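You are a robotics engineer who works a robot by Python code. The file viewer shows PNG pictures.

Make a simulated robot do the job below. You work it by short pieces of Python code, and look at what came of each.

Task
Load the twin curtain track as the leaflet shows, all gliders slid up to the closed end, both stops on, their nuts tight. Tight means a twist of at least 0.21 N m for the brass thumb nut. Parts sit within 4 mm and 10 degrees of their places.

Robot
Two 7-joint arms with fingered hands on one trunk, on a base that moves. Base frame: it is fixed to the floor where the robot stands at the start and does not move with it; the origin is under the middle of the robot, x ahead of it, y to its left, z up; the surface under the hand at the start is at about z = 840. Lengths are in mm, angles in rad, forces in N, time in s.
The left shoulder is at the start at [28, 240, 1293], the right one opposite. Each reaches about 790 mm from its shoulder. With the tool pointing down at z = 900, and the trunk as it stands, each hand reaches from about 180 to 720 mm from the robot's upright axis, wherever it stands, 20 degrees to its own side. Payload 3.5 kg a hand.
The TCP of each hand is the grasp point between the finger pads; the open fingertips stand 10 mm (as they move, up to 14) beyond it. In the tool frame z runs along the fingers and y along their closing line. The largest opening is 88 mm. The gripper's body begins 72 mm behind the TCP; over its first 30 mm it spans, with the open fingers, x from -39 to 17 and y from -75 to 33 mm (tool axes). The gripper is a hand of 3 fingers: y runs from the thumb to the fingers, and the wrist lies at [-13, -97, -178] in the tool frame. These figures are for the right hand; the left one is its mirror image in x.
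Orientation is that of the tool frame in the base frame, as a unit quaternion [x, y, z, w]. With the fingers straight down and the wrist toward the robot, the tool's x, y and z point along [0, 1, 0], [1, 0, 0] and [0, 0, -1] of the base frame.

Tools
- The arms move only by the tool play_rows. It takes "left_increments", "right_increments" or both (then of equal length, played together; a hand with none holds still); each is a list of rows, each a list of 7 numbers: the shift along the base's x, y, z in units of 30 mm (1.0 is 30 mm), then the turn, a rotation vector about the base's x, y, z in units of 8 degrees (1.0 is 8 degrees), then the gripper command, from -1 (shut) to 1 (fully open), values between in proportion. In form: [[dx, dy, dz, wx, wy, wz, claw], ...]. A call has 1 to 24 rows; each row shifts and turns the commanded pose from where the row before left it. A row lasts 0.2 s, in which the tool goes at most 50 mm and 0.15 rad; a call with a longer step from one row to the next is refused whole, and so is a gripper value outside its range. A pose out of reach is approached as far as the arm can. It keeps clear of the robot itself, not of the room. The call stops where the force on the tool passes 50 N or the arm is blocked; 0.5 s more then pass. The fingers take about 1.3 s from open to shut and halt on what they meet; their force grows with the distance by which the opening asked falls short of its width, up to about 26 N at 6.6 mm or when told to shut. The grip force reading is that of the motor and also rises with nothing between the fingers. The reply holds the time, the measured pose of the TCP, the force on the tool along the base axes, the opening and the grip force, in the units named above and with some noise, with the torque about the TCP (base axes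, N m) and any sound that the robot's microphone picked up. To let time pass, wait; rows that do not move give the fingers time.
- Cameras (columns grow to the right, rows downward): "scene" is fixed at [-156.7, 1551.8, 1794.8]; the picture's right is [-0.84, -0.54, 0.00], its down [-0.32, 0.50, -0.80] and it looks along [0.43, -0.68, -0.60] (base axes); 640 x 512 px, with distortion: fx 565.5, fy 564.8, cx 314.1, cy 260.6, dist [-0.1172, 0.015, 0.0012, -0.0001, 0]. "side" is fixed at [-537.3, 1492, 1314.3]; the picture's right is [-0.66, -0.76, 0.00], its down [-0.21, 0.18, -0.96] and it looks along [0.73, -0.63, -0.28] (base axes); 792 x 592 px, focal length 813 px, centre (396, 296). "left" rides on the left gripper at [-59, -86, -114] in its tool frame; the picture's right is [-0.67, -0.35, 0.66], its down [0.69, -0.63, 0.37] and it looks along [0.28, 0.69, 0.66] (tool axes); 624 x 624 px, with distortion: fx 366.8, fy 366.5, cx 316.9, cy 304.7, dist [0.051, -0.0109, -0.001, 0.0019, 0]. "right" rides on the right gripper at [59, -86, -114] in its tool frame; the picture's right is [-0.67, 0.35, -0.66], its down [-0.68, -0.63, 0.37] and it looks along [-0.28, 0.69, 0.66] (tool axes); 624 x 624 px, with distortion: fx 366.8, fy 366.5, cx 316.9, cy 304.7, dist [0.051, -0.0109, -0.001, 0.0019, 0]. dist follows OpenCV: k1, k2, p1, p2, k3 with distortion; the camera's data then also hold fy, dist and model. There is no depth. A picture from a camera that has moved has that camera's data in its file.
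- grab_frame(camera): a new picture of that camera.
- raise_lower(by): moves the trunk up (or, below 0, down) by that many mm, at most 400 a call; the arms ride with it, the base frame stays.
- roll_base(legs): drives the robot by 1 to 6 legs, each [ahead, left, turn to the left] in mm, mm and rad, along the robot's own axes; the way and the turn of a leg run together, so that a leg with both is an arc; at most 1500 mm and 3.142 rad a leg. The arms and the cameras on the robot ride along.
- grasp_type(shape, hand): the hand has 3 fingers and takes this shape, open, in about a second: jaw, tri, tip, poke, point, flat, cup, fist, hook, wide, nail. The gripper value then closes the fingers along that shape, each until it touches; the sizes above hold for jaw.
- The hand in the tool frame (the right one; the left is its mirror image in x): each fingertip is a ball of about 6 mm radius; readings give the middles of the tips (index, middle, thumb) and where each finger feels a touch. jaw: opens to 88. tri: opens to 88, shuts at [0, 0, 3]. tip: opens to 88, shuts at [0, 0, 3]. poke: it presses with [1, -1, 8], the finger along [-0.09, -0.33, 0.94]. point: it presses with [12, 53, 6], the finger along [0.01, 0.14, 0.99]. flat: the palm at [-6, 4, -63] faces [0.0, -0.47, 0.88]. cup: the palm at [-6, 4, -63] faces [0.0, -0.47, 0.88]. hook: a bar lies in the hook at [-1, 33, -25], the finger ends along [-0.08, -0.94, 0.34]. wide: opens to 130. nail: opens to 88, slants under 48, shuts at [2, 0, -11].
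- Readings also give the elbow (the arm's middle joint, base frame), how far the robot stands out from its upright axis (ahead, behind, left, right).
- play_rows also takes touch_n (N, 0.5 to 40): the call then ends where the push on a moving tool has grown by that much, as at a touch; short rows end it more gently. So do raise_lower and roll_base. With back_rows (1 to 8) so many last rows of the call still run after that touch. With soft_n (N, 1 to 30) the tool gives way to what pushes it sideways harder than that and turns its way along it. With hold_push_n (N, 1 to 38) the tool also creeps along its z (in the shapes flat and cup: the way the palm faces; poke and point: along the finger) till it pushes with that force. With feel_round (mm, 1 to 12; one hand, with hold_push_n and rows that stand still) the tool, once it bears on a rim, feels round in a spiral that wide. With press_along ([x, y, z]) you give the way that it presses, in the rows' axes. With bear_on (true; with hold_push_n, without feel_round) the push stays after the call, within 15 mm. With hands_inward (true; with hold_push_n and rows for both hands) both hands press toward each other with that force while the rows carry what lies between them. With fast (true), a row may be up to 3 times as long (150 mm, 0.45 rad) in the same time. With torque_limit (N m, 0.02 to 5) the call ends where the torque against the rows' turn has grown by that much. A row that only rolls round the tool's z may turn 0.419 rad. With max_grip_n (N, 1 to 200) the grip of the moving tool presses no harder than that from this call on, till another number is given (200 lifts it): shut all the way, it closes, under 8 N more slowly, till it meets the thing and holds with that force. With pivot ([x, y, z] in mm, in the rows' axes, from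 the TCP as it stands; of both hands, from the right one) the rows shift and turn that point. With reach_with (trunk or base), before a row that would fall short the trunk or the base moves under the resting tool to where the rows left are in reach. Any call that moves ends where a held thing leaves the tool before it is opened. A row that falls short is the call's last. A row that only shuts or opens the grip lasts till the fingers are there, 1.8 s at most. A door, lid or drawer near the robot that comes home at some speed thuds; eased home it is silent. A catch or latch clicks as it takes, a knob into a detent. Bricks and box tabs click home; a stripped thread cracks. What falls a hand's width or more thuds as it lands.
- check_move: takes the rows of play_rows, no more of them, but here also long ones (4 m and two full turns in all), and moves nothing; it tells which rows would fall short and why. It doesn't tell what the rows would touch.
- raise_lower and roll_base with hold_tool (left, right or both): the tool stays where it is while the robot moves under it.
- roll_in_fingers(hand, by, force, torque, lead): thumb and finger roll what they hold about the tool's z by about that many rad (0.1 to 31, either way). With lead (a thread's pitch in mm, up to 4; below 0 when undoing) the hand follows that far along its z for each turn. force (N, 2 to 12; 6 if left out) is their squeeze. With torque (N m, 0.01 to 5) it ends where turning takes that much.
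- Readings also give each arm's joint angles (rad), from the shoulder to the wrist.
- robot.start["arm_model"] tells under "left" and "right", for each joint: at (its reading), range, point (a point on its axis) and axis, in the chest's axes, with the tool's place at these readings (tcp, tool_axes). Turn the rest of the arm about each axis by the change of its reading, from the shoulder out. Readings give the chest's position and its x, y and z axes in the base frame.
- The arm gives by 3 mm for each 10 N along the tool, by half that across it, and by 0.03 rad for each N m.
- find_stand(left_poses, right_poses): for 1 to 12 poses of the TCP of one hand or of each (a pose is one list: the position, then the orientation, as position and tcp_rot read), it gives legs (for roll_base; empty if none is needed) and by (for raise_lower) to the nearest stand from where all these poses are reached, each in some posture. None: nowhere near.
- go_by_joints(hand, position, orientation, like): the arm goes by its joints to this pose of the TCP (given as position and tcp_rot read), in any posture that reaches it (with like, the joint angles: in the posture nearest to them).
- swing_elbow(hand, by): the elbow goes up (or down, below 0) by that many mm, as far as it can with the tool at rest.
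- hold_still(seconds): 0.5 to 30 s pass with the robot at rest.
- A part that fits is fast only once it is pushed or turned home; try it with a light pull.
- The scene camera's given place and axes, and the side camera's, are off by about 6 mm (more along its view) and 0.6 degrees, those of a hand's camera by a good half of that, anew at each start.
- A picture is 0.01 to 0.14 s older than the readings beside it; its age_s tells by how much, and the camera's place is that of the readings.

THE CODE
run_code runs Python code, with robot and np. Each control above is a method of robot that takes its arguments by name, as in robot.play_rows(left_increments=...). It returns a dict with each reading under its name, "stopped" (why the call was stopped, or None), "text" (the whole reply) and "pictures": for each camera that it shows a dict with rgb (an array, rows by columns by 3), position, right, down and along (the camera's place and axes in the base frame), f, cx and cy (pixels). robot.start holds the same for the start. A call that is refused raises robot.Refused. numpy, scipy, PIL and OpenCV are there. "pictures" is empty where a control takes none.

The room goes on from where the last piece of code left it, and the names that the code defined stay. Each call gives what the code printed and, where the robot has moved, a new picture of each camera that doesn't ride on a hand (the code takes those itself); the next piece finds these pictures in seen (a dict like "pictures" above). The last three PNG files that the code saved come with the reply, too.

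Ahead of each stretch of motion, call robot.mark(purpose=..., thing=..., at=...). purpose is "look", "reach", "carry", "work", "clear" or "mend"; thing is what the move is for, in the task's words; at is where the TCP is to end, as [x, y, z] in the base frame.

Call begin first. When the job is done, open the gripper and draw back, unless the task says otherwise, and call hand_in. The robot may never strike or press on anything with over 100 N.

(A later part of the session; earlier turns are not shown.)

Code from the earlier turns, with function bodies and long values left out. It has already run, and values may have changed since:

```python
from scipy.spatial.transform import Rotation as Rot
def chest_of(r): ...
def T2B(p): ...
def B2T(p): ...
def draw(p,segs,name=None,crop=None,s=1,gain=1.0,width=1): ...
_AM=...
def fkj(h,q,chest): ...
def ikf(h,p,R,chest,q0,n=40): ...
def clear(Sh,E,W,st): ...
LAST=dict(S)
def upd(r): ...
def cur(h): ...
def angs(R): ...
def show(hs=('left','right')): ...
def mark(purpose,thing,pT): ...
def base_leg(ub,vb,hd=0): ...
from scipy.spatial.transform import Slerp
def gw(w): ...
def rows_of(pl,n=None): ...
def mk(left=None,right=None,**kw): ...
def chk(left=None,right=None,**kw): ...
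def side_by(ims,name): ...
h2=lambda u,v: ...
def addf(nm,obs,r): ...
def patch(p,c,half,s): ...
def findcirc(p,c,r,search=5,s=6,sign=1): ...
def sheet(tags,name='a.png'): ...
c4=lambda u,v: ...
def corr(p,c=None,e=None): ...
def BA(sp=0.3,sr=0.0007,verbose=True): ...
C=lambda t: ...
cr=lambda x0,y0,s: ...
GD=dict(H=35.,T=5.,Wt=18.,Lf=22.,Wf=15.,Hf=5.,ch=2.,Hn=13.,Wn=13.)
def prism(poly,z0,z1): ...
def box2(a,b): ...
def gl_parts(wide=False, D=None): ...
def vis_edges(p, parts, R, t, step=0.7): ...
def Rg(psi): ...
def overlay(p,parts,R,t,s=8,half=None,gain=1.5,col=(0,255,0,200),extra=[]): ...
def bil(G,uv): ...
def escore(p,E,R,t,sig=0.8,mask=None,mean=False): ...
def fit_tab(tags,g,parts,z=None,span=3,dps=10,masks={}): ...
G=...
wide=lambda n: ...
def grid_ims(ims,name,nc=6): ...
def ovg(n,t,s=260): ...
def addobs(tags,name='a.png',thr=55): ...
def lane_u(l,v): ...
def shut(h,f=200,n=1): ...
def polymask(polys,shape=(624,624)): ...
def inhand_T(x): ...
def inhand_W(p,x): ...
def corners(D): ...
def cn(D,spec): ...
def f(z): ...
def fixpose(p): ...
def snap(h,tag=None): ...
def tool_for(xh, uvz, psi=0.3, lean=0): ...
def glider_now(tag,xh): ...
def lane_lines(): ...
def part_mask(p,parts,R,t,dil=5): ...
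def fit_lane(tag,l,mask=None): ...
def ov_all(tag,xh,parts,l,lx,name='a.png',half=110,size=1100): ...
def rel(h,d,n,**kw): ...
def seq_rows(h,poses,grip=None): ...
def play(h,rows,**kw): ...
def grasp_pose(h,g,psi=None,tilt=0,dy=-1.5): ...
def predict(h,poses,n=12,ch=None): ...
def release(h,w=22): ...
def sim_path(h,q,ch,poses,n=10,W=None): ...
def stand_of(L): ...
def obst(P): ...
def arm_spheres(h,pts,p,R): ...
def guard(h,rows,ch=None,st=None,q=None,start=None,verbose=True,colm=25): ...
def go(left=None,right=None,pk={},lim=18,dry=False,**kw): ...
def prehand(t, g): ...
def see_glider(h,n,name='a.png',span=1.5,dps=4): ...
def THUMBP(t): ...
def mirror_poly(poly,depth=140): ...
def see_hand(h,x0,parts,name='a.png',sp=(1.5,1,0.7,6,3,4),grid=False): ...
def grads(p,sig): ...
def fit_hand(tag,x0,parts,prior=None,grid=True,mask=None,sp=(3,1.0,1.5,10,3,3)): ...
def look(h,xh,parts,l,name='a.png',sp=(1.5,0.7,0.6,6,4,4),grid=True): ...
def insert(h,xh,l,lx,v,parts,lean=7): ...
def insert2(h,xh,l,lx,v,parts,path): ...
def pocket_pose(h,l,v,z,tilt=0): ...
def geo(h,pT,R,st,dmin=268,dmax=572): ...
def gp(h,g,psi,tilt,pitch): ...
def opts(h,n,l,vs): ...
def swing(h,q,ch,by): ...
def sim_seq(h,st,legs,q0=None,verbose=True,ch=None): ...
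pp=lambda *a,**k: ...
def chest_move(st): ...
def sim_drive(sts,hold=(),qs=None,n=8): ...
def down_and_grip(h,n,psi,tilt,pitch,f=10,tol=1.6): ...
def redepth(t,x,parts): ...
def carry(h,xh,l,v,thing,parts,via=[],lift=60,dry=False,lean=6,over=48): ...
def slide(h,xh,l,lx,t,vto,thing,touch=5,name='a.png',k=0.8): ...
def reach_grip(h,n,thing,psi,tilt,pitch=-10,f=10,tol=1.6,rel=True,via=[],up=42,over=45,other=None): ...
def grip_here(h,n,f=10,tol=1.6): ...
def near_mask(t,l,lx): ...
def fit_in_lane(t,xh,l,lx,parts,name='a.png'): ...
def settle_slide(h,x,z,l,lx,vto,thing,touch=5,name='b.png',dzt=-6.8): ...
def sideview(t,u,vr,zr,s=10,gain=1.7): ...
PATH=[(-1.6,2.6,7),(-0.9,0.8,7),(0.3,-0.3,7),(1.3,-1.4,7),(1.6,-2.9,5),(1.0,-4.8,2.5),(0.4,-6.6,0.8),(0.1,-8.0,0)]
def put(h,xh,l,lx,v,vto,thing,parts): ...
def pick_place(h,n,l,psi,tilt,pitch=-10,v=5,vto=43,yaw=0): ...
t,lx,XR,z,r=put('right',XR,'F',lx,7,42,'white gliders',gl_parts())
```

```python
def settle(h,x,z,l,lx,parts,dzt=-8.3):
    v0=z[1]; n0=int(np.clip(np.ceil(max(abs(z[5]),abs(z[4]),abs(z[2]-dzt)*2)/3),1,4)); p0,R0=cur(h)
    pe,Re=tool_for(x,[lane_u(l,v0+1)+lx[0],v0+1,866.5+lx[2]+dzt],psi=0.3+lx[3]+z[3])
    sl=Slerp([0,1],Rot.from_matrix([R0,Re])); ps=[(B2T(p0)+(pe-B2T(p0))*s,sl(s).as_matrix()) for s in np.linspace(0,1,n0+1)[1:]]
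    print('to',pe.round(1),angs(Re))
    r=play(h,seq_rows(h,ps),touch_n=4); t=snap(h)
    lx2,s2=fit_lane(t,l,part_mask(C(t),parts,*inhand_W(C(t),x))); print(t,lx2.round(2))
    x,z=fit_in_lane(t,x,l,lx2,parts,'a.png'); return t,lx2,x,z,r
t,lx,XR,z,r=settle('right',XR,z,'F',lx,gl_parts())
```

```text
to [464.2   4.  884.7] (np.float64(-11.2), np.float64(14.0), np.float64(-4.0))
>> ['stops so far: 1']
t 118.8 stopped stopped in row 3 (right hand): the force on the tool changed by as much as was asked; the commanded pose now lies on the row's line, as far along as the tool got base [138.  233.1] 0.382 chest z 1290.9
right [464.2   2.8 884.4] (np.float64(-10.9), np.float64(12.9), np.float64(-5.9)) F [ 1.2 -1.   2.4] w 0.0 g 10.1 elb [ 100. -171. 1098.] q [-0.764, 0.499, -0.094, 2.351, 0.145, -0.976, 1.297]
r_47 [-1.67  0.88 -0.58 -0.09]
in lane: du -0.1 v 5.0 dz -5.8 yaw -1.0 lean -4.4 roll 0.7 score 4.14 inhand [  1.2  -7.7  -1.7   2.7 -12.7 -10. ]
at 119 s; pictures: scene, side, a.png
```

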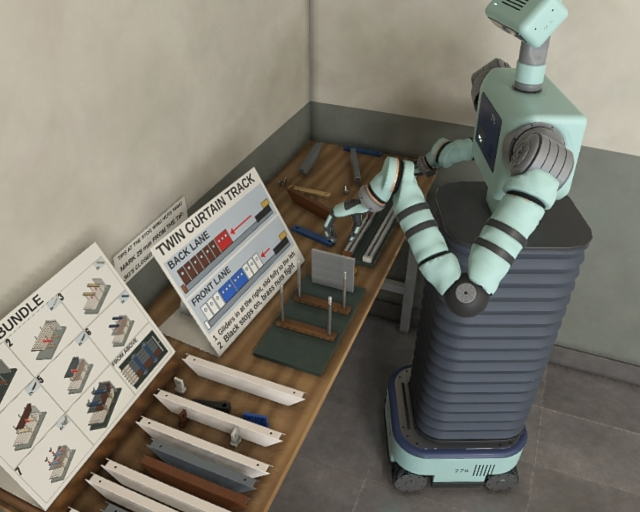

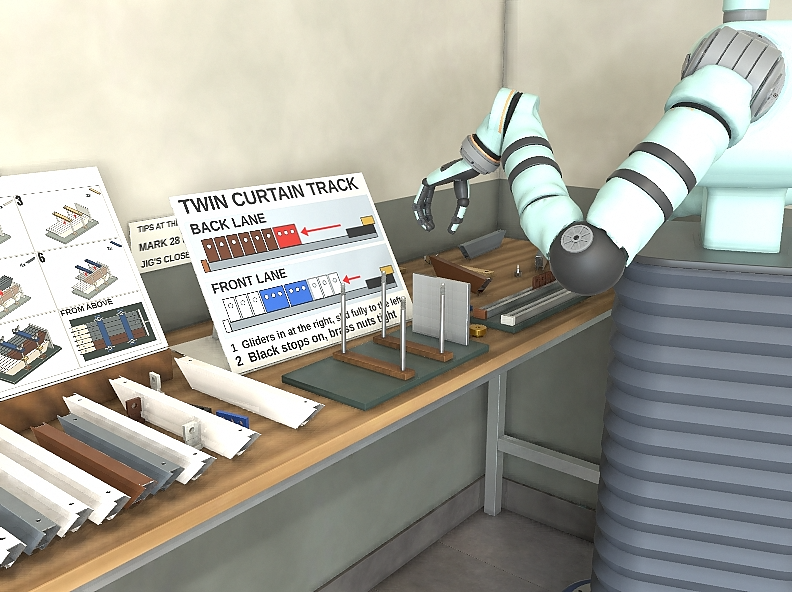

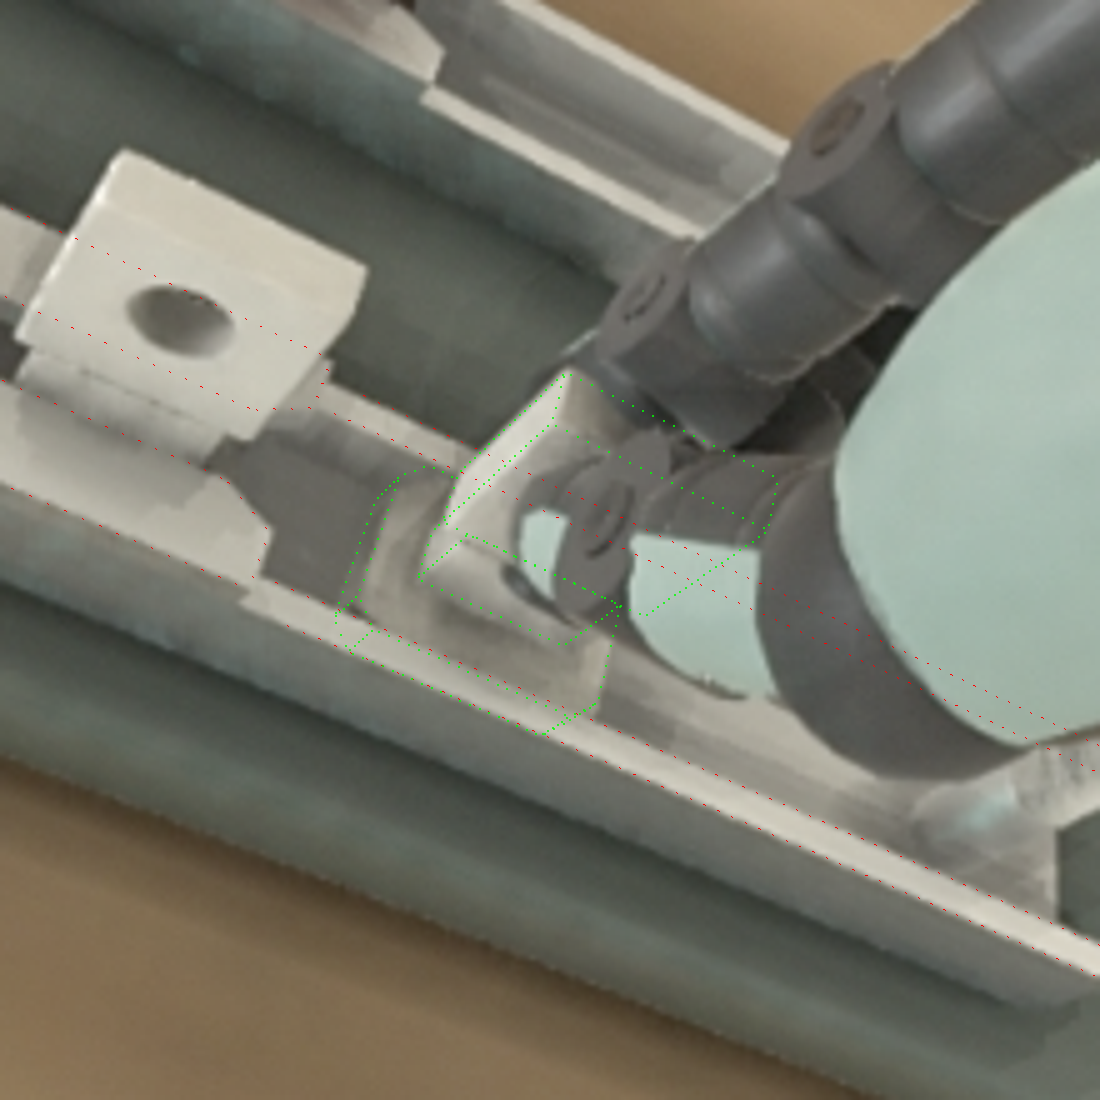

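```python
def slide(h,dv,thing,touch=5,dz=0,step=5):
    p0,R0=cur(h); p0=B2T(p0); n=int(np.ceil(abs(dv)/step)); ps=[(p0+np.array([-0.0052,1,0])*dv*(i+1)/n+[0,0,dz],R0) for i in range(n)]
    mark('work',thing,ps[-1][0]); rows=seq_rows(h,ps); nc=int(np.ceil(len(rows)/24)); sz=int(np.ceil(len(rows)/nc))
    for i in range(0,len(rows),sz):
        r=play(h,rows[i:i+sz],touch_n=touch)
        if r['stopped']: break
    t=snap(h); draw(C(t),[],'b.png',(130,220,510,600),3,1.5); return t,r
t,r=slide('right',37,'white gliders',dz=0.3)
```

```text
>> ['stops so far: 1']
t 120.9 stopped None base [138.  233.1] 0.382 chest z 1290.9
right [464.   41.3 884.6] (np.float64(-10.9), np.float64(12.9), np.float64(-5.9)) F [ 0.3 -0.7  0.5] w 0.0 g 9.6 elb [ 100. -142. 1073.] q [-0.705, 0.393, -0.176, 2.367, 0.082, -1.077, 1.288]
at 121 s; pictures: scene, side, b.png
```

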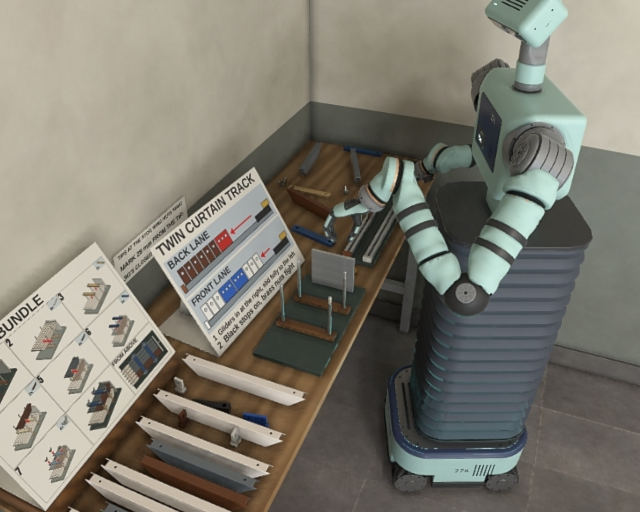

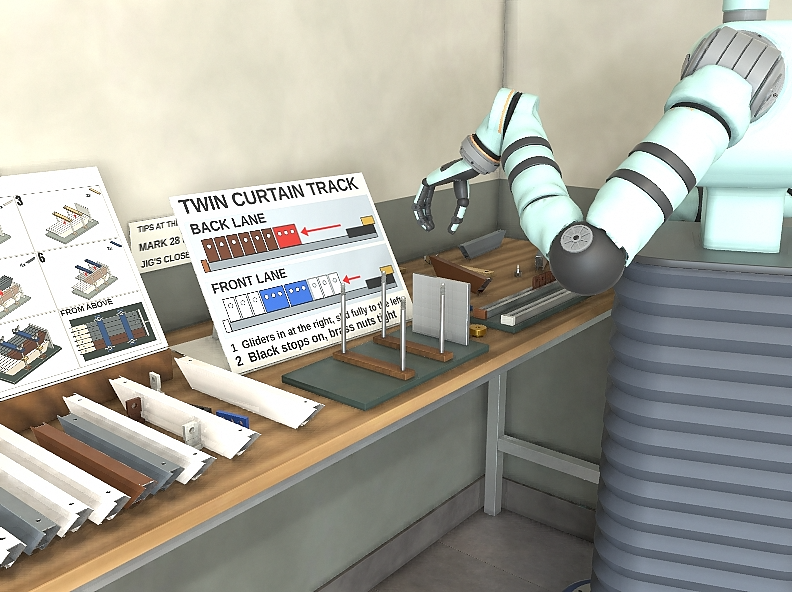

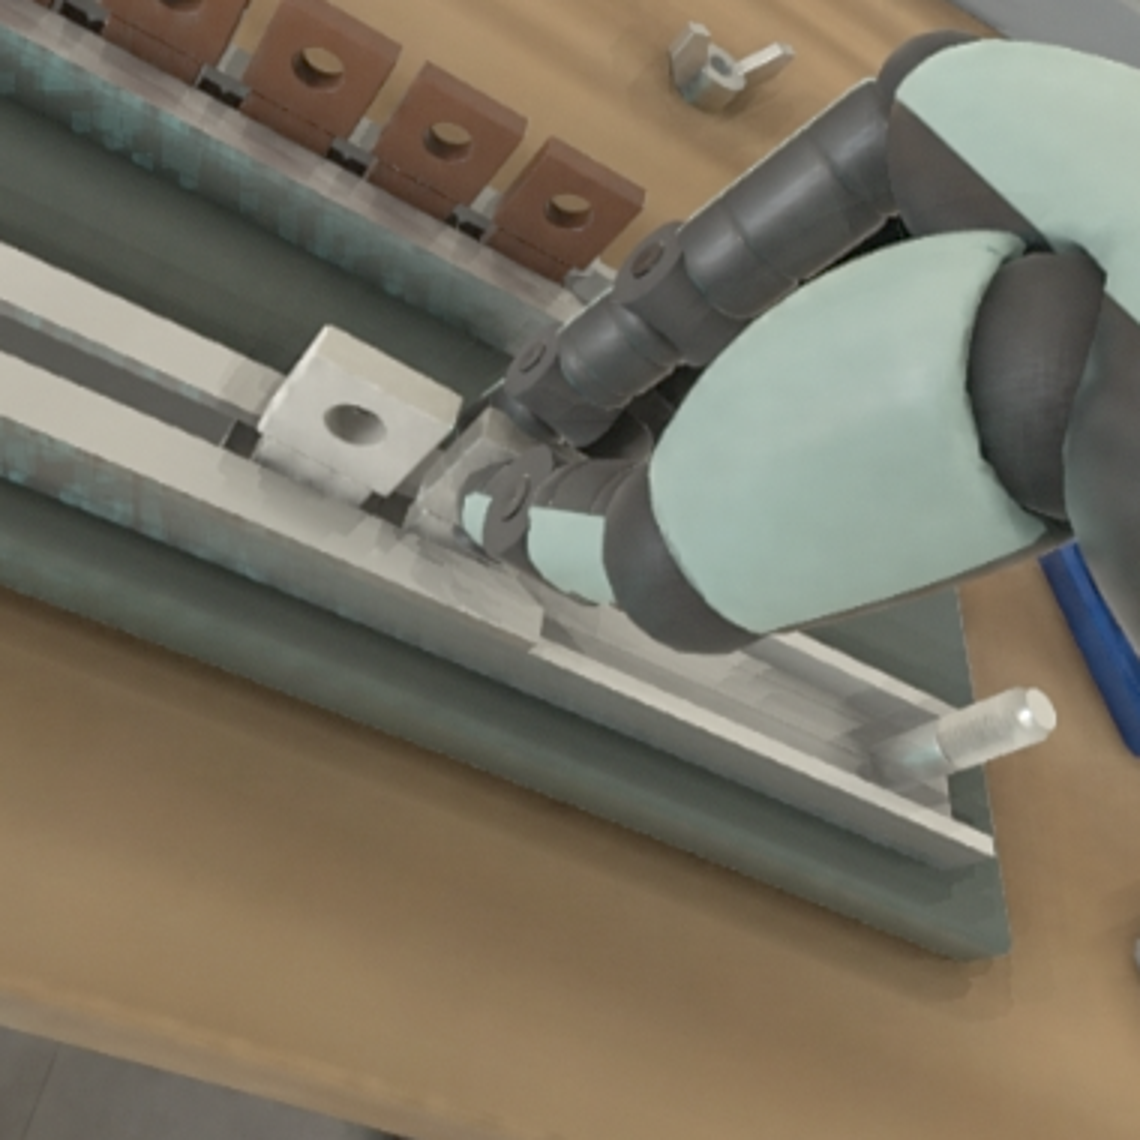

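```python
st=stand_of(LAST); ch=chest_of(LAST); p0,R0=cur('right'); p0=B2T(p0); print(st,p0)
up=('up',[(p0+[0,0,38],R0)])
for sw in (0,-30,-60):
  for tilt in (0,10,20):
    legs=[up]+([('swing',sw)] if sw else [])+pp('W4','F',27.7,tilt)
    E,W,q=sim_seq('right',st,legs,ch=ch,verbose=False); print('W4',sw,tilt,round(E,1),W,q.round(2))
    for ps in (-67.2,112.8):
      for tl in (-10,10):
        E,W,q2=sim_seq('right',st,pp('Bl1','F',ps,tl,v=-10,vto=57),q0=q,ch=ch,verbose=False); print('     Bl1',ps,tl,round(E,1),W)
```

```text
(np.float64(138.0350900658392), np.float64(233.114593945801), 0.38200000000000006, 0.6000000000001364) [465.05981878  41.61779207 884.82114611]
W4 0 0 17.4 {'wall': 26, 'bench': 49, 'col': -32} [-0.7  -0.15  0.    2.46  0.19 -1.14  0.4 ]
     Bl1 -67.2 -10 12.5 {'bench': 38, 'col': -66}
     Bl1 -67.2 10 2.4 {'wall': 43, 'bench': 45, 'col': 26}
     Bl1 112.8 -10 21.1 {'wall': 24, 'bench': 38, 'col': 30}
     Bl1 112.8 10 0.2 {'wall': 18, 'bench': 45, 'col': 76}
W4 0 10 56.4 {'wall': 19, 'bench': 45, 'col': 84} [-0.8   0.22  0.15  2.32 -2.66  0.74  3.  ]
     Bl1 -67.2 -10 177.5 {'bench': 34, 'col': -19}
     Bl1 -67.2 10 140.8 {'bench': 45, 'col': -43}
     Bl1 112.8 -10 99.8 {'wall': 26, 'bench': 38, 'col': -10}
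     Bl1 112.8 10 53.6 {'wall': 24, 'bench': 45, 'col': 56}
W4 0 20 0.1 {'wall': 16, 'bench': 39, 'col': 84} [-0.46  1.32 -0.62  2.48  2.42  1.07 -1.41]
     Bl1 -67.2 -10 12.9 {'wall': 35, 'bench': 38, 'col': 35}
     Bl1 -67.2 10 18.3 {'wall': 24, 'bench': 45, 'col': 83}
     Bl1 112.8 -10 18.5 {'wall': 23, 'bench': 38, 'col': 28}
     Bl1 112.8 10 15.7 {'wall': 18, 'bench': 45, 'col': 84}
W4 -30 0 17.4 {'wall': 29, 'bench': 49, 'col': -32} [-0.7  -0.15  0.    2.46  0.19 -1.14  0.4 ]
     Bl1 -67.2 -10 12.5 {'bench': 38, 'col': -66}
     Bl1 -67.2 10 2.4 {'wall': 43, 'bench': 45, 'col': 26}
     Bl1 112.8 -10 21.1 {'wall': 24, 'bench': 38, 'col': 30}
     Bl1 112.8 10 0.2 {'wall': 18, 'bench': 45, 'col': 76}
W4 -30 10 0.2 {'wall': 40, 'bench': 45, 'col': 75} [-0.73  0.22 -0.02  2.51  0.37 -1.15  0.79]
     Bl1 -67.2 -10 12.5 {'bench': 38, 'col': 25}
     Bl1 -67.2 10 2.3 {'wall': 43, 'bench': 45, 'col': 25}
     Bl1 112.8 -10 21.6 {'wall': 24, 'bench': 38, 'col': 30}
     Bl1 112.8 10 18.3 {'wall': 20, 'bench': 45, 'col': 83}
W4 -30 20 0.2 {'wall': 29, 'bench': 39, 'col': 84} [-0.77  0.33  0.04  2.46  0.54 -0.95  0.8 ]
     Bl1 -67.2 -10 12.5 {'bench': 38, 'col': 26}
     Bl1 -67.2 10 2.4 {'wall': 43, 'bench': 45, 'col': 26}
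     Bl1 112.8 -10 21.5 {'wall': 20, 'bench': 38, 'col': 30}
     Bl1 112.8 10 18.3 {'wall': 22, 'bench': 45, 'col': 83}
W4 -60 0 17.4 {'wall': 29, 'bench': 49, 'col': -32} [-0.7  -0.15  0.    2.46  0.19 -1.14  0.4 ]
     Bl1 -67.2 -10 12.5 {'bench': 38, 'col': -66}
     Bl1 -67.2 10 2.4 {'wall': 43, 'bench': 45, 'col': 26}
     Bl1 112.8 -10 21.1 {'wall': 24, 'bench': 38, 'col': 30}
     Bl1 112.8 10 0.2 {'wall': 18, 'bench': 45, 'col': 76}
W4 -60 10 0.2 {'wall': 40, 'bench': 45, 'col': 75} [-0.73  0.22 -0.02  2.51  0.37 -1.15  0.79]
     Bl1 -67.2 -10 12.5 {'bench': 38, 'col': 25}
     Bl1 -67.2 10 2.3 {'wall': 43, 'bench': 45, 'col': 25}
     Bl1 112.8 -10 21.6 {'wall': 24, 'bench': 38, 'col': 30}
     Bl1 112.8 10 18.3 {'wall': 20, 'bench': 45, 'col': 83}
W4 -60 20 0.2 {'wall': 29, 'bench': 39, 'col': 84} [-0.77  0.33  0.04  2.46  0.54 -0.95  0.8 ]
     Bl1 -67.2 -10 12.5 {'bench': 38, 'col': 26}
     Bl1 -67.2 10 2.4 {'wall': 43, 'bench': 45, 'col': 26}
     Bl1 112.8 -10 21.5 {'wall': 20, 'bench': 38, 'col': 30}
     Bl1 112.8 10 18.3 {'wall': 22, 'bench': 45, 'col': 83}
at 121 s; pictures: none, as the robot has not moved
```

```python
import time, itertools
def poses_of(legs): return [w for nm,wp in legs for w in wp]
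def geo_all(h,legs,st): return min(geo(h,p,R,st)[0] for p,R in poses_of(legs))
tasks={'W4':[('W4','F',27.7,tl,5,43) for tl in (0,10)],
 'Bl1':[('Bl1','F',-67.2,tl,-10,57) for tl in (-10,0,10)],
 'Rd':[('Rd','B',20.5,tl,-10,172) for tl in (0,10)],
 'W3':[('W3','F',0,tl,5,43) for tl in (0,10)]}
res=[]
for ub,vb,hd,dz in itertools.product((20,60,100,140),(40,80,120,160,200),(-0.2,-0.1,0,0.1,0.2,0.3),(0,)):
    s=(ub,vb,hd,dz); sc={k:max(geo_all('right',pick_place('right',a[0],a[1],a[2],a[3],v=a[4],vto=a[5]),s) for a in v) for k,v in tasks.items()}
    xh=[1.6,-3.3,2,8,0,0]; sl=min(geo('left',*tool_for(xh,[lane_u(l,v),v,zz]),s)[0] for l in 'FB' for v,zz in ((-10,920),(-10,858),(57,858)))
    res.append((min(sc.values()),sl,s,sc))
res.sort(key=lambda r:-min(r[0],r[1]))
for r_ in res[:12]: print(round(r_[0]),round(r_[1]),r_[2],{k:round(v) for k,v in r_[3].items()})
res.sort(key=lambda r:-r[0]); print()
for r_ in res[:12]: print(round(r_[0]),round(r_[1]),r_[2],{k:round(v) for k,v in r_[3].items()})
```

```text
51 115 (20, 40, 0, 0) {'W4': 52, 'Bl1': 62, 'Rd': 51, 'W3': 52}
51 115 (20, 40, 0.1, 0) {'W4': 58, 'Bl1': 55, 'Rd': 51, 'W3': 58}
51 81 (20, 40, 0.2, 0) {'W4': 55, 'Bl1': 60, 'Rd': 51, 'W3': 55}
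51 115 (20, 80, -0.1, 0) {'W4': 69, 'Bl1': 70, 'Rd': 51, 'W3': 71}
51 105 (20, 80, 0, 0) {'W4': 67, 'Bl1': 73, 'Rd': 51, 'W3': 63}
51 70 (20, 80, 0.1, 0) {'W4': 68, 'Bl1': 69, 'Rd': 51, 'W3': 68}
51 115 (20, 120, -0.2, 0) {'W4': 83, 'Bl1': 88, 'Rd': 51, 'W3': 78}
51 90 (20, 120, -0.1, 0) {'W4': 87, 'Bl1': 83, 'Rd': 51, 'W3': 78}
51 55 (20, 120, 0, 0) {'W4': 81, 'Bl1': 87, 'Rd': 51, 'W3': 78}
51 72 (20, 160, -0.2, 0) {'W4': 97, 'Bl1': 94, 'Rd': 51, 'W3': 78}
51 86 (60, 80, -0.2, 0) {'W4': 53, 'Bl1': 60, 'Rd': 51, 'W3': 53}
51 89 (60, 80, -0.1, 0) {'W4': 56, 'Bl1': 55, 'Rd': 51, 'W3': 56}

51 115 (20, 40, 0, 0) {'W4': 52, 'Bl1': 62, 'Rd': 51, 'W3': 52}
51 115 (20, 40, 0.1, 0) {'W4': 58, 'Bl1': 55, 'Rd': 51, 'W3': 58}
51 81 (20, 40, 0.2, 0) {'W4': 55, 'Bl1': 60, 'Rd': 51, 'W3': 55}
51 115 (20, 80, -0.1, 0) {'W4': 69, 'Bl1': 70, 'Rd': 51, 'W3': 71}
51 105 (20, 80, 0, 0) {'W4': 67, 'Bl1': 73, 'Rd': 51, 'W3': 63}
51 70 (20, 80, 0.1, 0) {'W4': 68, 'Bl1': 69, 'Rd': 51, 'W3': 68}
51 115 (20, 120, -0.2, 0) {'W4': 83, 'Bl1': 88, 'Rd': 51, 'W3': 78}
51 90 (20, 120, -0.1, 0) {'W4': 87, 'Bl1': 83, 'Rd': 51, 'W3': 78}
51 55 (20, 120, 0, 0) {'W4': 81, 'Bl1': 87, 'Rd': 51, 'W3': 78}
51 72 (20, 160, -0.2, 0) {'W4': 97, 'Bl1': 94, 'Rd': 51, 'W3': 78}
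51 86 (60, 80, -0.2, 0) {'W4': 53, 'Bl1': 60, 'Rd': 51, 'W3': 53}
51 89 (60, 80, -0.1, 0) {'W4': 56, 'Bl1': 55, 'Rd': 51, 'W3': 56}
at 121 s; pictures: none, as the robot has not moved
```

```python
E,W,q=sim_seq('right',st,[up],ch=ch); 
import copy
def try_stand(s2,q_r,hold=('right',)):
    qs=sim_drive([s2],hold=hold,qs={'left':np.array(LAST['left_joint angles']),'right':q_r})
    c2=chest_move(s2)
    for tl in (0,10):
        E,W,q=sim_seq('right',s2,pp('W4','F',27.7,tl),q0=qs['right'],ch=c2,verbose=False); print('  W4',tl,round(E,1),W,q.round(2))
        for tl2 in (-10,0,10):
            E,W,q2=sim_seq('right',s2,pp('Bl1','F',-67.2,tl2,v=-10,vto=57),q0=q,ch=c2,verbose=False); print('     Bl1',tl2,round(E,1),W,q2.round(2))
    return qs
for s2 in [(30,120,-0.1,0.6),(40,160,0.0,0.6),(40,200,0.1,0.6),(50,233,0.2,0.6)]:
    print(s2); try_stand(s2,q)
```

```text
up err 0.0 {} [ 103. -144. 1069.] [-0.7   0.4  -0.14  2.49  0.19 -1.24  1.29]
(30, 120, -0.1, 0.6)
 drive left err 0.0 {} tcp [ 463.  246. 1065.] -9.2 elb [ 245.  494. 1082.] [ 0.48  0.63 -0.45  2.3   1.11 -2.14  1.54]
 drive right err 0.3 {'col': 26} tcp [465.  42. 923.] -11.0 elb [ 127. -162. 1009.] [ 0.3   0.18 -0.65  1.83  0.32 -1.53  1.4 ]
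  W4 0 0.1 {'wall': -53, 'bench': 49, 'col': 56} [ 0.46  0.29 -0.83  1.84  0.41 -1.65  1.41]
     Bl1 -10 0.0 {'bench': 38, 'col': 26} [ 0.46  0.14 -0.84  1.75  0.3  -1.81  1.36]
     Bl1 0 0.0 {'wall': 91, 'bench': 49, 'col': 32} [ 0.41  0.19 -0.77  1.81  0.34 -1.65  1.32]
     Bl1 10 0.0 {'wall': 77, 'bench': 45, 'col': 31} [ 0.36  0.24 -0.72  1.84  0.39 -1.47  1.29]
  W4 10 0.1 {'wall': -58, 'bench': 45, 'col': 69} [ 0.43  0.37 -0.8   1.87  0.46 -1.46  1.41]
     Bl1 -10 0.0 {'bench': 38, 'col': 29} [ 0.47  0.15 -0.85  1.75  0.31 -1.82  1.38]
     Bl1 0 0.0 {'wall': 90, 'bench': 49, 'col': 33} [ 0.41  0.19 -0.78  1.81  0.34 -1.65  1.33]
     Bl1 10 0.0 {'wall': 78, 'bench': 45, 'col': 30} [ 0.36  0.23 -0.71  1.84  0.39 -1.47  1.28]
(40, 160, 0.0, 0.6)
 drive left err 0.0 {} tcp [ 459.  329. 1065.] -3.4 elb [ 217.  553. 1082.] [ 0.48  0.63 -0.45  2.3   1.11 -2.14  1.54]
 drive right err 0.0 {'col': 28} tcp [465.  42. 923.] -11.0 elb [ 102. -117.  994.] [ 0.09  0.16 -0.42  2.    0.3  -1.51  1.19]
  W4 0 0.1 {'wall': -19, 'bench': 49, 'col': 53} [ 0.23  0.33 -0.61  2.01  0.37 -1.64  1.25]
     Bl1 -10 0.3 {'bench': 38, 'col': 28} [ 0.26  0.22 -0.67  1.94  0.24 -1.8   1.23]
     Bl1 0 0.0 {'bench': 49, 'col': 29} [ 0.18  0.2  -0.55  1.98  0.29 -1.63  1.13]
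     Bl1 10 0.0 {'bench': 45, 'col': 32} [ 0.13  0.24 -0.48  2.01  0.39 -1.47  1.09]
  W4 10 0.1 {'wall': -21, 'bench': 45, 'col': 71} [ 0.19  0.41 -0.57  2.03  0.45 -1.46  1.25]
     Bl1 -10 0.1 {'bench': 38, 'col': 28} [ 0.26  0.22 -0.67  1.94  0.24 -1.8   1.23]
     Bl1 0 0.0 {'bench': 49, 'col': 31} [ 0.19  0.21 -0.56  1.98  0.29 -1.63  1.14]
     Bl1 10 0.0 {'bench': 45, 'col': 32} [ 0.13  0.24 -0.48  2.01  0.39 -1.47  1.09]
(40, 200, 0.1, 0.6)
 drive left err 0.0 {} tcp [ 440.  409. 1065.] 2.3 elb [ 177.  609. 1082.] [ 0.48  0.63 -0.45  2.3   1.11 -2.14  1.54]
 drive right err 0.0 {'col': 68} tcp [465.  42. 923.] -11.0 elb [ 100. -117. 1000.] [-0.02  0.3  -0.29  2.1   0.39 -1.48  1.19]
  W4 0 0.2 {'wall': -6, 'bench': 49, 'col': 86} [ 0.1   0.49 -0.49  2.12  0.42 -1.6   1.25]
     Bl1 -10 0.0 {'bench': 38, 'col': 49} [ 0.12  0.32 -0.51  2.07  0.26 -1.77  1.16]
     Bl1 0 0.0 {'bench': 49, 'col': 59} [ 0.05  0.32 -0.41  2.11  0.35 -1.6   1.1 ]
     Bl1 10 0.0 {'bench': 45, 'col': 66} [ 0.    0.35 -0.34  2.12  0.46 -1.44  1.06]
  W4 10 0.1 {'wall': -7, 'bench': 45} [ 0.06  0.58 -0.45  2.13  0.5  -1.39  1.27]
     Bl1 -10 0.0 {'bench': 38, 'col': 56} [ 0.14  0.36 -0.55  2.08  0.29 -1.79  1.23]
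     Bl1 0 0.0 {'bench': 49, 'col': 65} [ 0.07  0.36 -0.44  2.11  0.36 -1.61  1.15]
     Bl1 10 0.0 {'bench': 45, 'col': 71} [ 0.01  0.38 -0.35  2.12  0.46 -1.44  1.09]
(50, 233, 0.2, 0.6)
 drive left err 0.0 {} tcp [ 427.  481. 1065.] 8.0 elb [ 145.  654. 1082.] [ 0.48  0.63 -0.45  2.3   1.11 -2.14  1.54]
 drive right err 0.0 {'col': 87} tcp [465.  42. 923.] -11.0 elb [  99. -123. 1015.] [-0.19  0.42 -0.17  2.21  0.45 -1.42  1.22]
  W4 0 0.2 {'wall': 9, 'bench': 49} [-0.1   0.59 -0.33  2.24  0.43 -1.54  1.23]
     Bl1 -10 0.0 {'bench': 38, 'col': 69} [-0.06  0.39 -0.37  2.21  0.27 -1.72  1.12]
     Bl1 0 0.0 {'bench': 49, 'col': 83} [-0.13  0.38 -0.26  2.23  0.37 -1.55  1.05]
     Bl1 10 0.0 {'bench': 45, 'col': 84} [-0.18  0.41 -0.17  2.23  0.5  -1.38  1.01]
  W4 10 0.2 {'wall': 11, 'bench': 45} [ 1.13  1.29 -1.97  2.26  2.7   1.24 -1.19]
     Bl1 -10 0.3 {'wall': 63, 'bench': 38, 'col': 95} [ 0.27  0.89 -0.83  2.23  2.51  1.85 -2.52]
     Bl1 0 9.5 {'wall': 54, 'bench': 49, 'col': 86} [-0.12  0.42 -0.28  2.23  2.61  1.56 -2.97]
     Bl1 10 33.0 {'wall': 43, 'bench': 45} [ 0.46  1.23 -1.13  2.26  2.81  1.27 -1.72]
at 121 s; pictures: none, as the robot has not moved
```

```python
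print(_AM['right'][5].round(2).T)
def margins(h,q,ch,st):
    p,R,pts,_=fkj(h,q,ch); P,rad=arm_spheres(h,B2T(pts),p,R); d=obst(P)
    d['bench']=np.where(np.arange(len(P))<16,np.hypot(np.maximum(402-P[:,0],0),np.maximum(P[:,2]-893,0)),999)
    w={k:(v-rad).min() for k,v in d.items()}; w['col']=clear(*B2T(pts)[[1,3,5]],st)[0]; return w,B2T(pts)
def family(h,pT,R,ch,st,q0,step=0.08,n=60):
    p=T2B(pT); q,e,_=ikf(h,p,R,ch,q0,n=200); out=[q] if e<1 else []
    for sg in (1,-1):
        qq=q.copy(); nv0=None
        for i in range(n):
            nv=np.linalg.svd(fkj(h,qq,ch)[3])[2][-1]
            nv=nv*sg*np.sign(nv[np.argmax(np.abs(nv))]) if nv0 is None else nv*np.sign(nv@nv0)
            nv0=nv; q2,e,_=ikf(h,p,R,ch,np.clip(qq+step*nv,*_AM[h][5].T))
            if e>1 or np.linalg.norm(q2-qq)<step*0.3: break
            qq=q2; out=out+[qq] if sg==1 else [qq]+out
    return out
s2=(30,120,-0.1,0.6); c2=chest_move(s2)
p,R=gp('right',G['W4'],27.7,10,-10)
for qq in family('right',p+[0,0,45],R,c2,s2,np.array([0.3,0.18,-0.65,1.83,0.32,-1.53,1.4]))[::3]:
    w,pts=margins('right',qq,c2,s2); print(qq.round(2),pts[3].round(),{k:int(v) for k,v in w.items() if v<150})
```

```text
[[-1.15 -0.4  -2.57  0.03 -2.86 -2.86 -3.  ]
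 [ 2.97  2.57  2.57  2.51  2.86  2.86  3.  ]]
[ 1.46  1.04 -2.28  1.77 -0.89 -0.39  3.  ] [ 253. -333. 1315.] {'wall': -25, 'bench': 90}
[ 1.4   1.08 -2.18  1.77 -0.84 -0.33  2.86] [ 242. -344. 1305.] {'wall': -35, 'bench': 90}
[ 1.33  1.11 -2.08  1.78 -0.74 -0.27  2.69] [ 232. -352. 1295.] {'wall': -44, 'bench': 91}
[ 1.27  1.14 -2.    1.78 -0.63 -0.23  2.51] [ 224. -358. 1287.] {'wall': -50, 'bench': 91}
[ 1.22  1.15 -1.93  1.78 -0.49 -0.21  2.33] [ 218. -363. 1280.] {'wall': -54, 'bench': 90}
[ 1.18  1.16 -1.87  1.78 -0.35 -0.19  2.16] [ 212. -366. 1274.] {'wall': -58, 'bench': 90}
[ 1.14  1.17 -1.82  1.78 -0.2  -0.18  1.98] [ 207. -369. 1269.] {'wall': -60, 'bench': 90}
[ 1.11  1.17 -1.77  1.78 -0.05 -0.17  1.81] [ 203. -371. 1264.] {'wall': -62, 'bench': 90}
[ 1.07  1.18 -1.72  1.78  0.11 -0.17  1.63] [ 198. -373. 1259.] {'wall': -64, 'bench': 90}
[ 1.04  1.18 -1.67  1.78  0.26 -0.18  1.46] [ 194. -375. 1253.] {'wall': -66, 'bench': 90}
[ 1.    1.18 -1.62  1.78  0.42 -0.19  1.29] [ 189. -376. 1247.] {'wall': -68, 'bench': 90}
[ 0.95  1.18 -1.56  1.78  0.57 -0.2   1.12] [ 184. -378. 1241.] {'wall': -70, 'bench': 90}
[ 0.9   1.18 -1.48  1.78  0.72 -0.23  0.96] [ 178. -380. 1233.] {'wall': -71, 'bench': 90}
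[ 0.84  1.18 -1.4   1.78  0.86 -0.26  0.8 ] [ 171. -381. 1223.] {'wall': -72, 'bench': 90}
[ 0.76  1.16 -1.29  1.78  0.98 -0.32  0.65] [ 162. -382. 1210.] {'wall': -73, 'bench': 90}
[ 0.67  1.14 -1.16  1.78  1.09 -0.38  0.53] [ 151. -381. 1194.] {'wall': -72, 'bench': 90}
[ 0.57  1.1  -1.01  1.77  1.16 -0.47  0.42] [ 138. -378. 1175.] {'wall': -69, 'bench': 90}
[ 0.47  1.04 -0.86  1.77  1.22 -0.57  0.34] [ 125. -371. 1152.] {'wall': -63, 'bench': 90}
[ 0.38  0.97 -0.7   1.77  1.26 -0.69  0.26] [ 113. -361. 1128.] {'wall': -52, 'bench': 90}
[ 0.3   0.87 -0.56  1.76  1.28 -0.82  0.2 ] [ 101. -345. 1102.] {'wall': -37, 'bench': 90}
[ 0.24  0.76 -0.42  1.76  1.29 -0.95  0.15] [  91. -324. 1077.] {'wall': -16, 'bench': 90}
[ 0.19  0.64 -0.28  1.75  1.28 -1.09  0.09] [  84. -298. 1053.] {'wall': 10, 'bench': 90}
[ 0.16  0.5  -0.15  1.75  1.27 -1.23  0.04] [  80. -267. 1032.] {'wall': 41, 'bench': 90, 'col': 135}
[ 0.15  0.37 -0.03  1.75  1.25 -1.37 -0.01] [  81. -232. 1016.] {'wall': 75, 'bench': 90, 'col': 109}
[ 0.16  0.23  0.09  1.75  1.22 -1.51 -0.07] [  85. -196. 1005.] {'wall': 83, 'bench': 90, 'col': 79}
[ 0.18  0.09  0.22  1.75  1.19 -1.64 -0.13] [  94. -158.  999.] {'wall': 83, 'bench': 90, 'col': 49}
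[ 0.22 -0.05  0.35  1.76  1.14 -1.75 -0.2 ] [ 107. -122. 1000.] {'wall': 83, 'bench': 90, 'col': 15}
[ 0.27 -0.17  0.5   1.76  1.09 -1.86 -0.27] [ 122.  -89. 1007.] {'wall': 83, 'bench': 90, 'col': -18}
[ 0.35 -0.28  0.65  1.76  1.03 -1.94 -0.35] [ 139.  -59. 1018.] {'wall': 83, 'bench': 90, 'col': -44}
[ 0.44 -0.37  0.81  1.77  0.96 -2.   -0.44] [ 157.  -35. 1033.] {'wall': 83, 'bench': 90, 'col': -52}
at 121 s; pictures: none, as the robot has not moved
```

```python
p0,R0=cur('right'); p0=B2T(p0)
mark('clear','glider in the lane',p0+[4,-12,36]); release('right')
r=go(right=[(p0+[2,0,24],None),(p0+[6,-20,38],None)],pk=dict(blend=12))
mark('reach','white gliders',gp('right',G['W4'],27.7,10,-10)[0])
r=upd(robot.swing_elbow(hand='right',by=-50)); show('right')
p,R=gp('right',G['W4'],27.7,10,-10)
go(right=[(p+[0,0,50],R,gw(26)),(p,R)],pk=dict(blend=12),dry=True)
chk(right=[(p+[0,0,50],R,gw(26)),(p,R)])
```

```text
released 24.3 122.2
 guard right err 0.0 {'bench': 85, 'col': 84} elb [ 107. -162. 1080.] q [-0.71  0.46 -0.08  2.48  0.26 -1.19  1.29]
>> ["right joints allow a turn about the tool's z of: [0.698, -5.061]", 'stops so far: 1']
t 123.1 stopped None base [138.  233.1] 0.382 chest z 1292.8
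right [471.8  21.9 923.7] (np.float64(-10.9), np.float64(13.0), np.float64(-6.0)) F [-0.2 -0.2  0.1] w 24.2 g 0.1 elb [ 110. -163. 1084.] q [-0.721, 0.471, -0.079, 2.477, 0.248, -1.176, 1.297]
t 124.1 stopped None base [138.  233.1] 0.382 chest z 1293.1
right [471.5  21.7 922.4] (np.float64(-10.9), np.float64(12.9), np.float64(-5.9)) F [ 0.5  0.3 -0.2] w 24.2 g 0.1 elb [  63.  -40. 1052.] q [-0.712, 0.0, 0.12, 2.477, 0.429, -1.183, 0.714]
 guard right err 0.0 {'wall': 45, 'bench': 45, 'col': 43} elb [ 122. -246. 1181.] q [-0.92  0.82  0.24  1.87  2.01 -0.52 -0.86]
 rows 8
check 8 every row is in reach
right fingertips at the last pose, as now bent (base frame): [[484.0, -44.0, 872.0], [492.0, -55.0, 869.0], [459.0, -68.0, 866.0]]
at 124 s; pictures: scene, side
```

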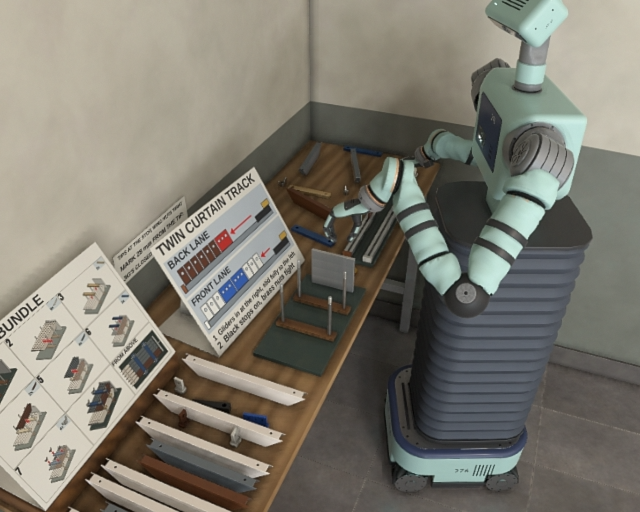

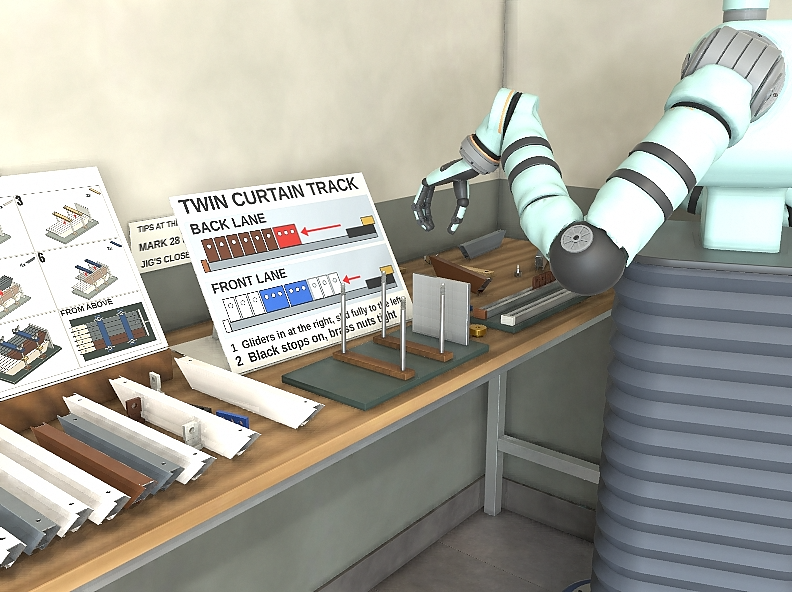

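```python
XR=reach_grip('right','W4','white gliders',27.7,10,rel=False,up=0,over=50)
print(XR)
carry('right',XR,'F',6,'white gliders',gl_parts(),lift=62,over=36,dry=True)
```

```text
guard right err 0.0 {'wall': 45, 'bench': 45, 'col': 43} elb [ 122. -246. 1181.] q [-0.92  0.82  0.24  1.87  2.01 -0.52 -0.86]
>> ["right joints allow a turn about the tool's z of: [1.571, -3.84]", 'stops so far: 1']
t 127.0 stopped None base [138.  233.1] 0.382 chest z 1292.4
right [ 456.4 -138.3  870.6] (np.float64(25.8), np.float64(10.4), np.float64(-10.3)) F [-0.2 -1.   0. ] w 27.4 g 0.0 elb [  90. -174. 1101.] q [-0.789, 0.45, 0.51, 1.887, 1.81, -1.005, -0.648]
r_49 W4 [ 454.3 -139.8   28.3] 5.67 in tool [ -0.3  -2.3   2.5  10.6 -10.3  -1.6]
['right_fingertips: [[4.0, 1.4, 3.3], [-9.8, 2.0, 1.5], [0.5, -10.0, 2.5]]', "right joints allow a turn about the tool's z of: [1.571, -3.84]", 'stops so far: 1']
t 128.8 stopped None base [138.  233.1] 0.382 chest z 1292.4
right [ 456.1 -138.8  871.1] (np.float64(25.8), np.float64(10.5), np.float64(-10.1)) F [-0.3  0.1  0.2] w 0.0 g 7.1 elb [  88. -174. 1105.] q [-0.791, 0.452, 0.51, 1.89, 1.806, -1.005, -0.644]
r_50 inhand [ -0.4  -4.1   2.7  12.8 -11.    5.1] 4.14 (array([ 451.74, -140.94,  841.32]), {'psi': 21.8, 'lean': 2.6, 'roll': 1.5}) tips [[4.0, 1.4, 3.3], [-9.8, 2.0, 1.5], [0.5, -10.0, 2.5]] touch [[3.0, -2.3, 2.3], [-8.9, -3.5, 2.2], [1.3, -9.1, 2.9]]
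depth cues [-1.1 -7.1] -> [  1.   -6.4  -0.4  10.3 -11.4   5.7] 4.39
[  0.9621287   -6.43959395  -0.42631332  10.27797036 -11.36571706
   5.71906606]
 guard right err 0.2 {'wall': 82, 'bench': 62, 'col': 55} elb [  76.  -81. 1052.] q [-0.7   0.12  0.22  2.36  0.77 -1.12  0.37]
 rows 8
check 8 every row is in reach
right fingertips at the last pose, as now bent (base frame): [[459.0, 91.0, 895.0], [464.0, 78.0, 893.0], [450.0, 84.0, 894.0]]
at 129 s; pictures: scene, side, a.png, b.png
```

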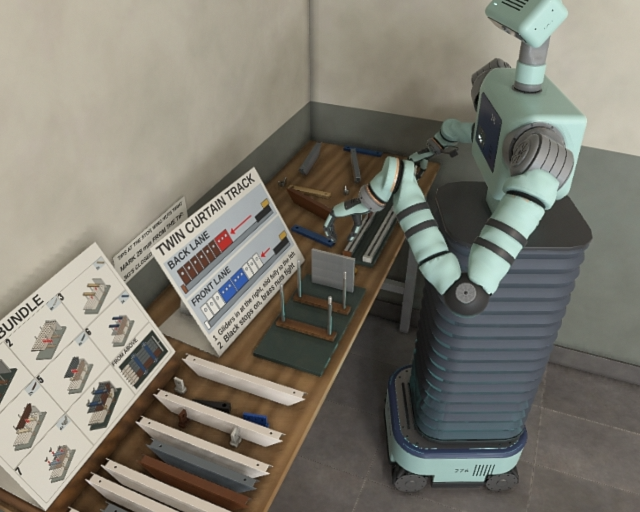

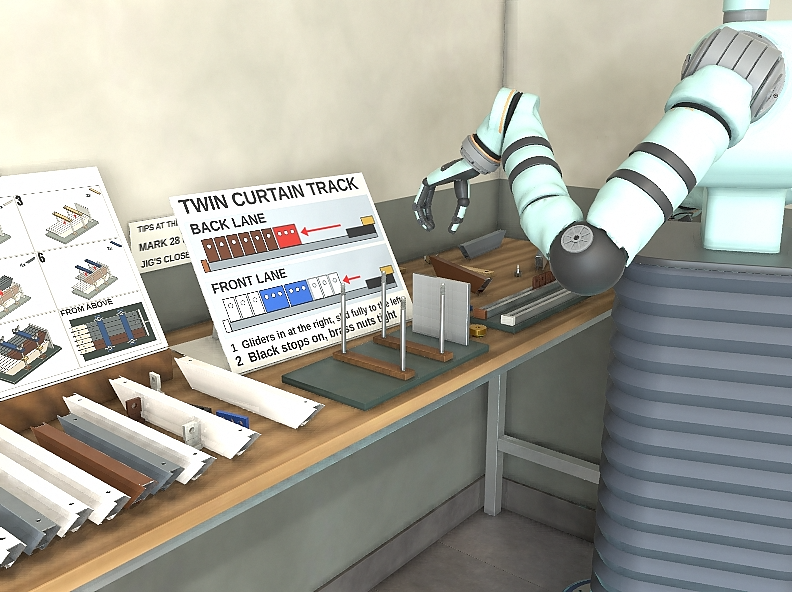

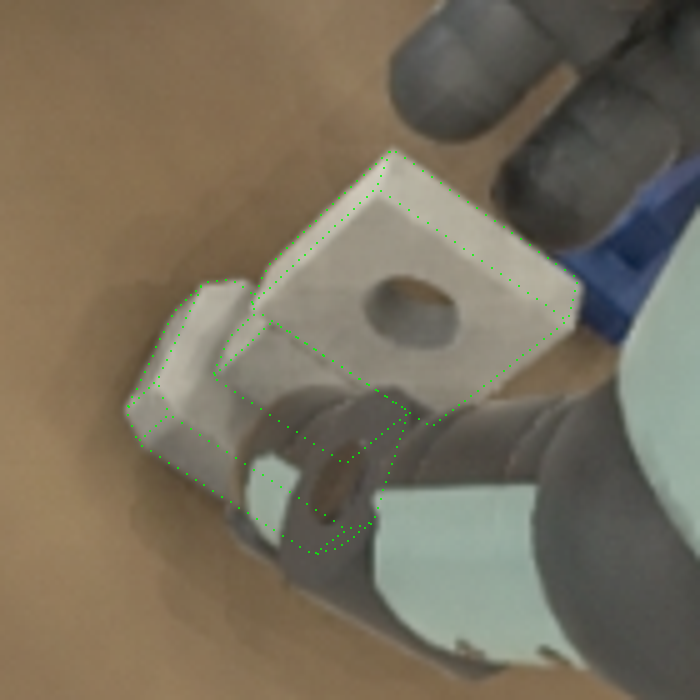

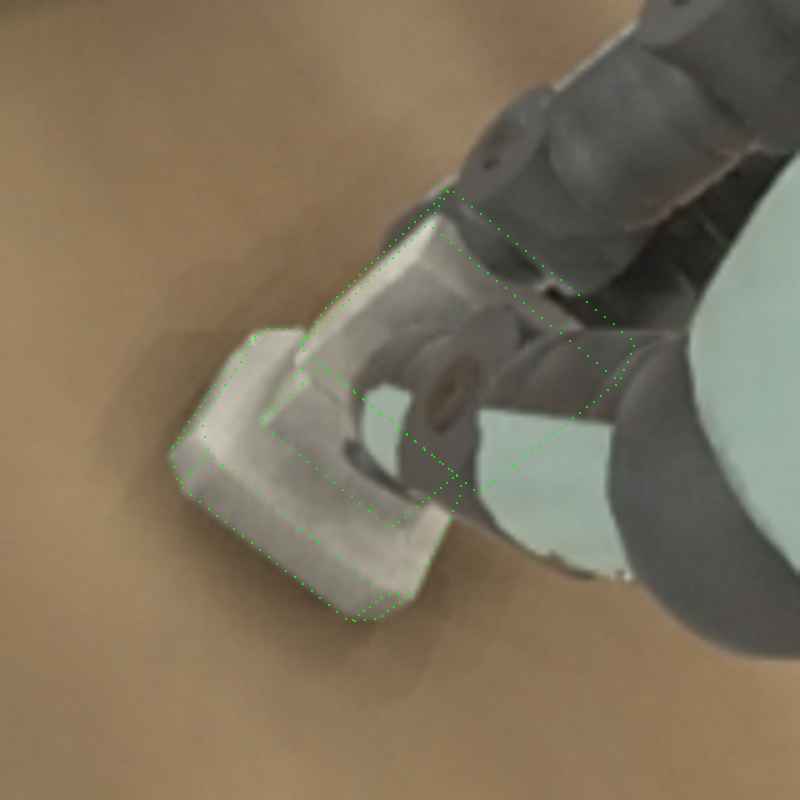

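```python
XR=np.array([-0.4,-4.2,2.6,12,-11,5.1])
t,XR,lx=carry('right',XR,'F',6,'white gliders',gl_parts(),lift=62,over=36)
```

```text
guard right err 0.2 {'wall': 82, 'bench': 62, 'col': 42} elb [  67.  -68. 1053.] q [-0.72  0.07  0.22  2.37  0.74 -1.09  0.32]
>> ["right joints allow a turn about the tool's z of: [0.349, -0.873]", 'stops so far: 1']
t 130.9 stopped None base [138.  233.1] 0.382 chest z 1292.0
right [465.4   5.6 899.9] (np.float64(4.4), np.float64(11.1), np.float64(-6.5)) F [ 0.2  0.9 -0.1] w 0.0 g 9.7 elb [  71. -101. 1067.] q [-0.75, 0.201, 0.169, 2.372, 0.695, -1.021, 0.438]
r_51 inhand [  0.7  -4.6   2.2  12.3 -11.   -0.4] 4.56 foot [458.37   6.9  871.73] {'psi': 6.0, 'lean': 5.7, 'roll': 0.5} lane [-0.9   1.02 -0.68 -0.13] 5.1 du -0.90 dz 5.91 tips [[4.9, 0.4, 2.9], [-8.9, 2.8, 2.8], [0.5, -10.0, 2.5]]
at 131 s; pictures: scene, side, a.png
```

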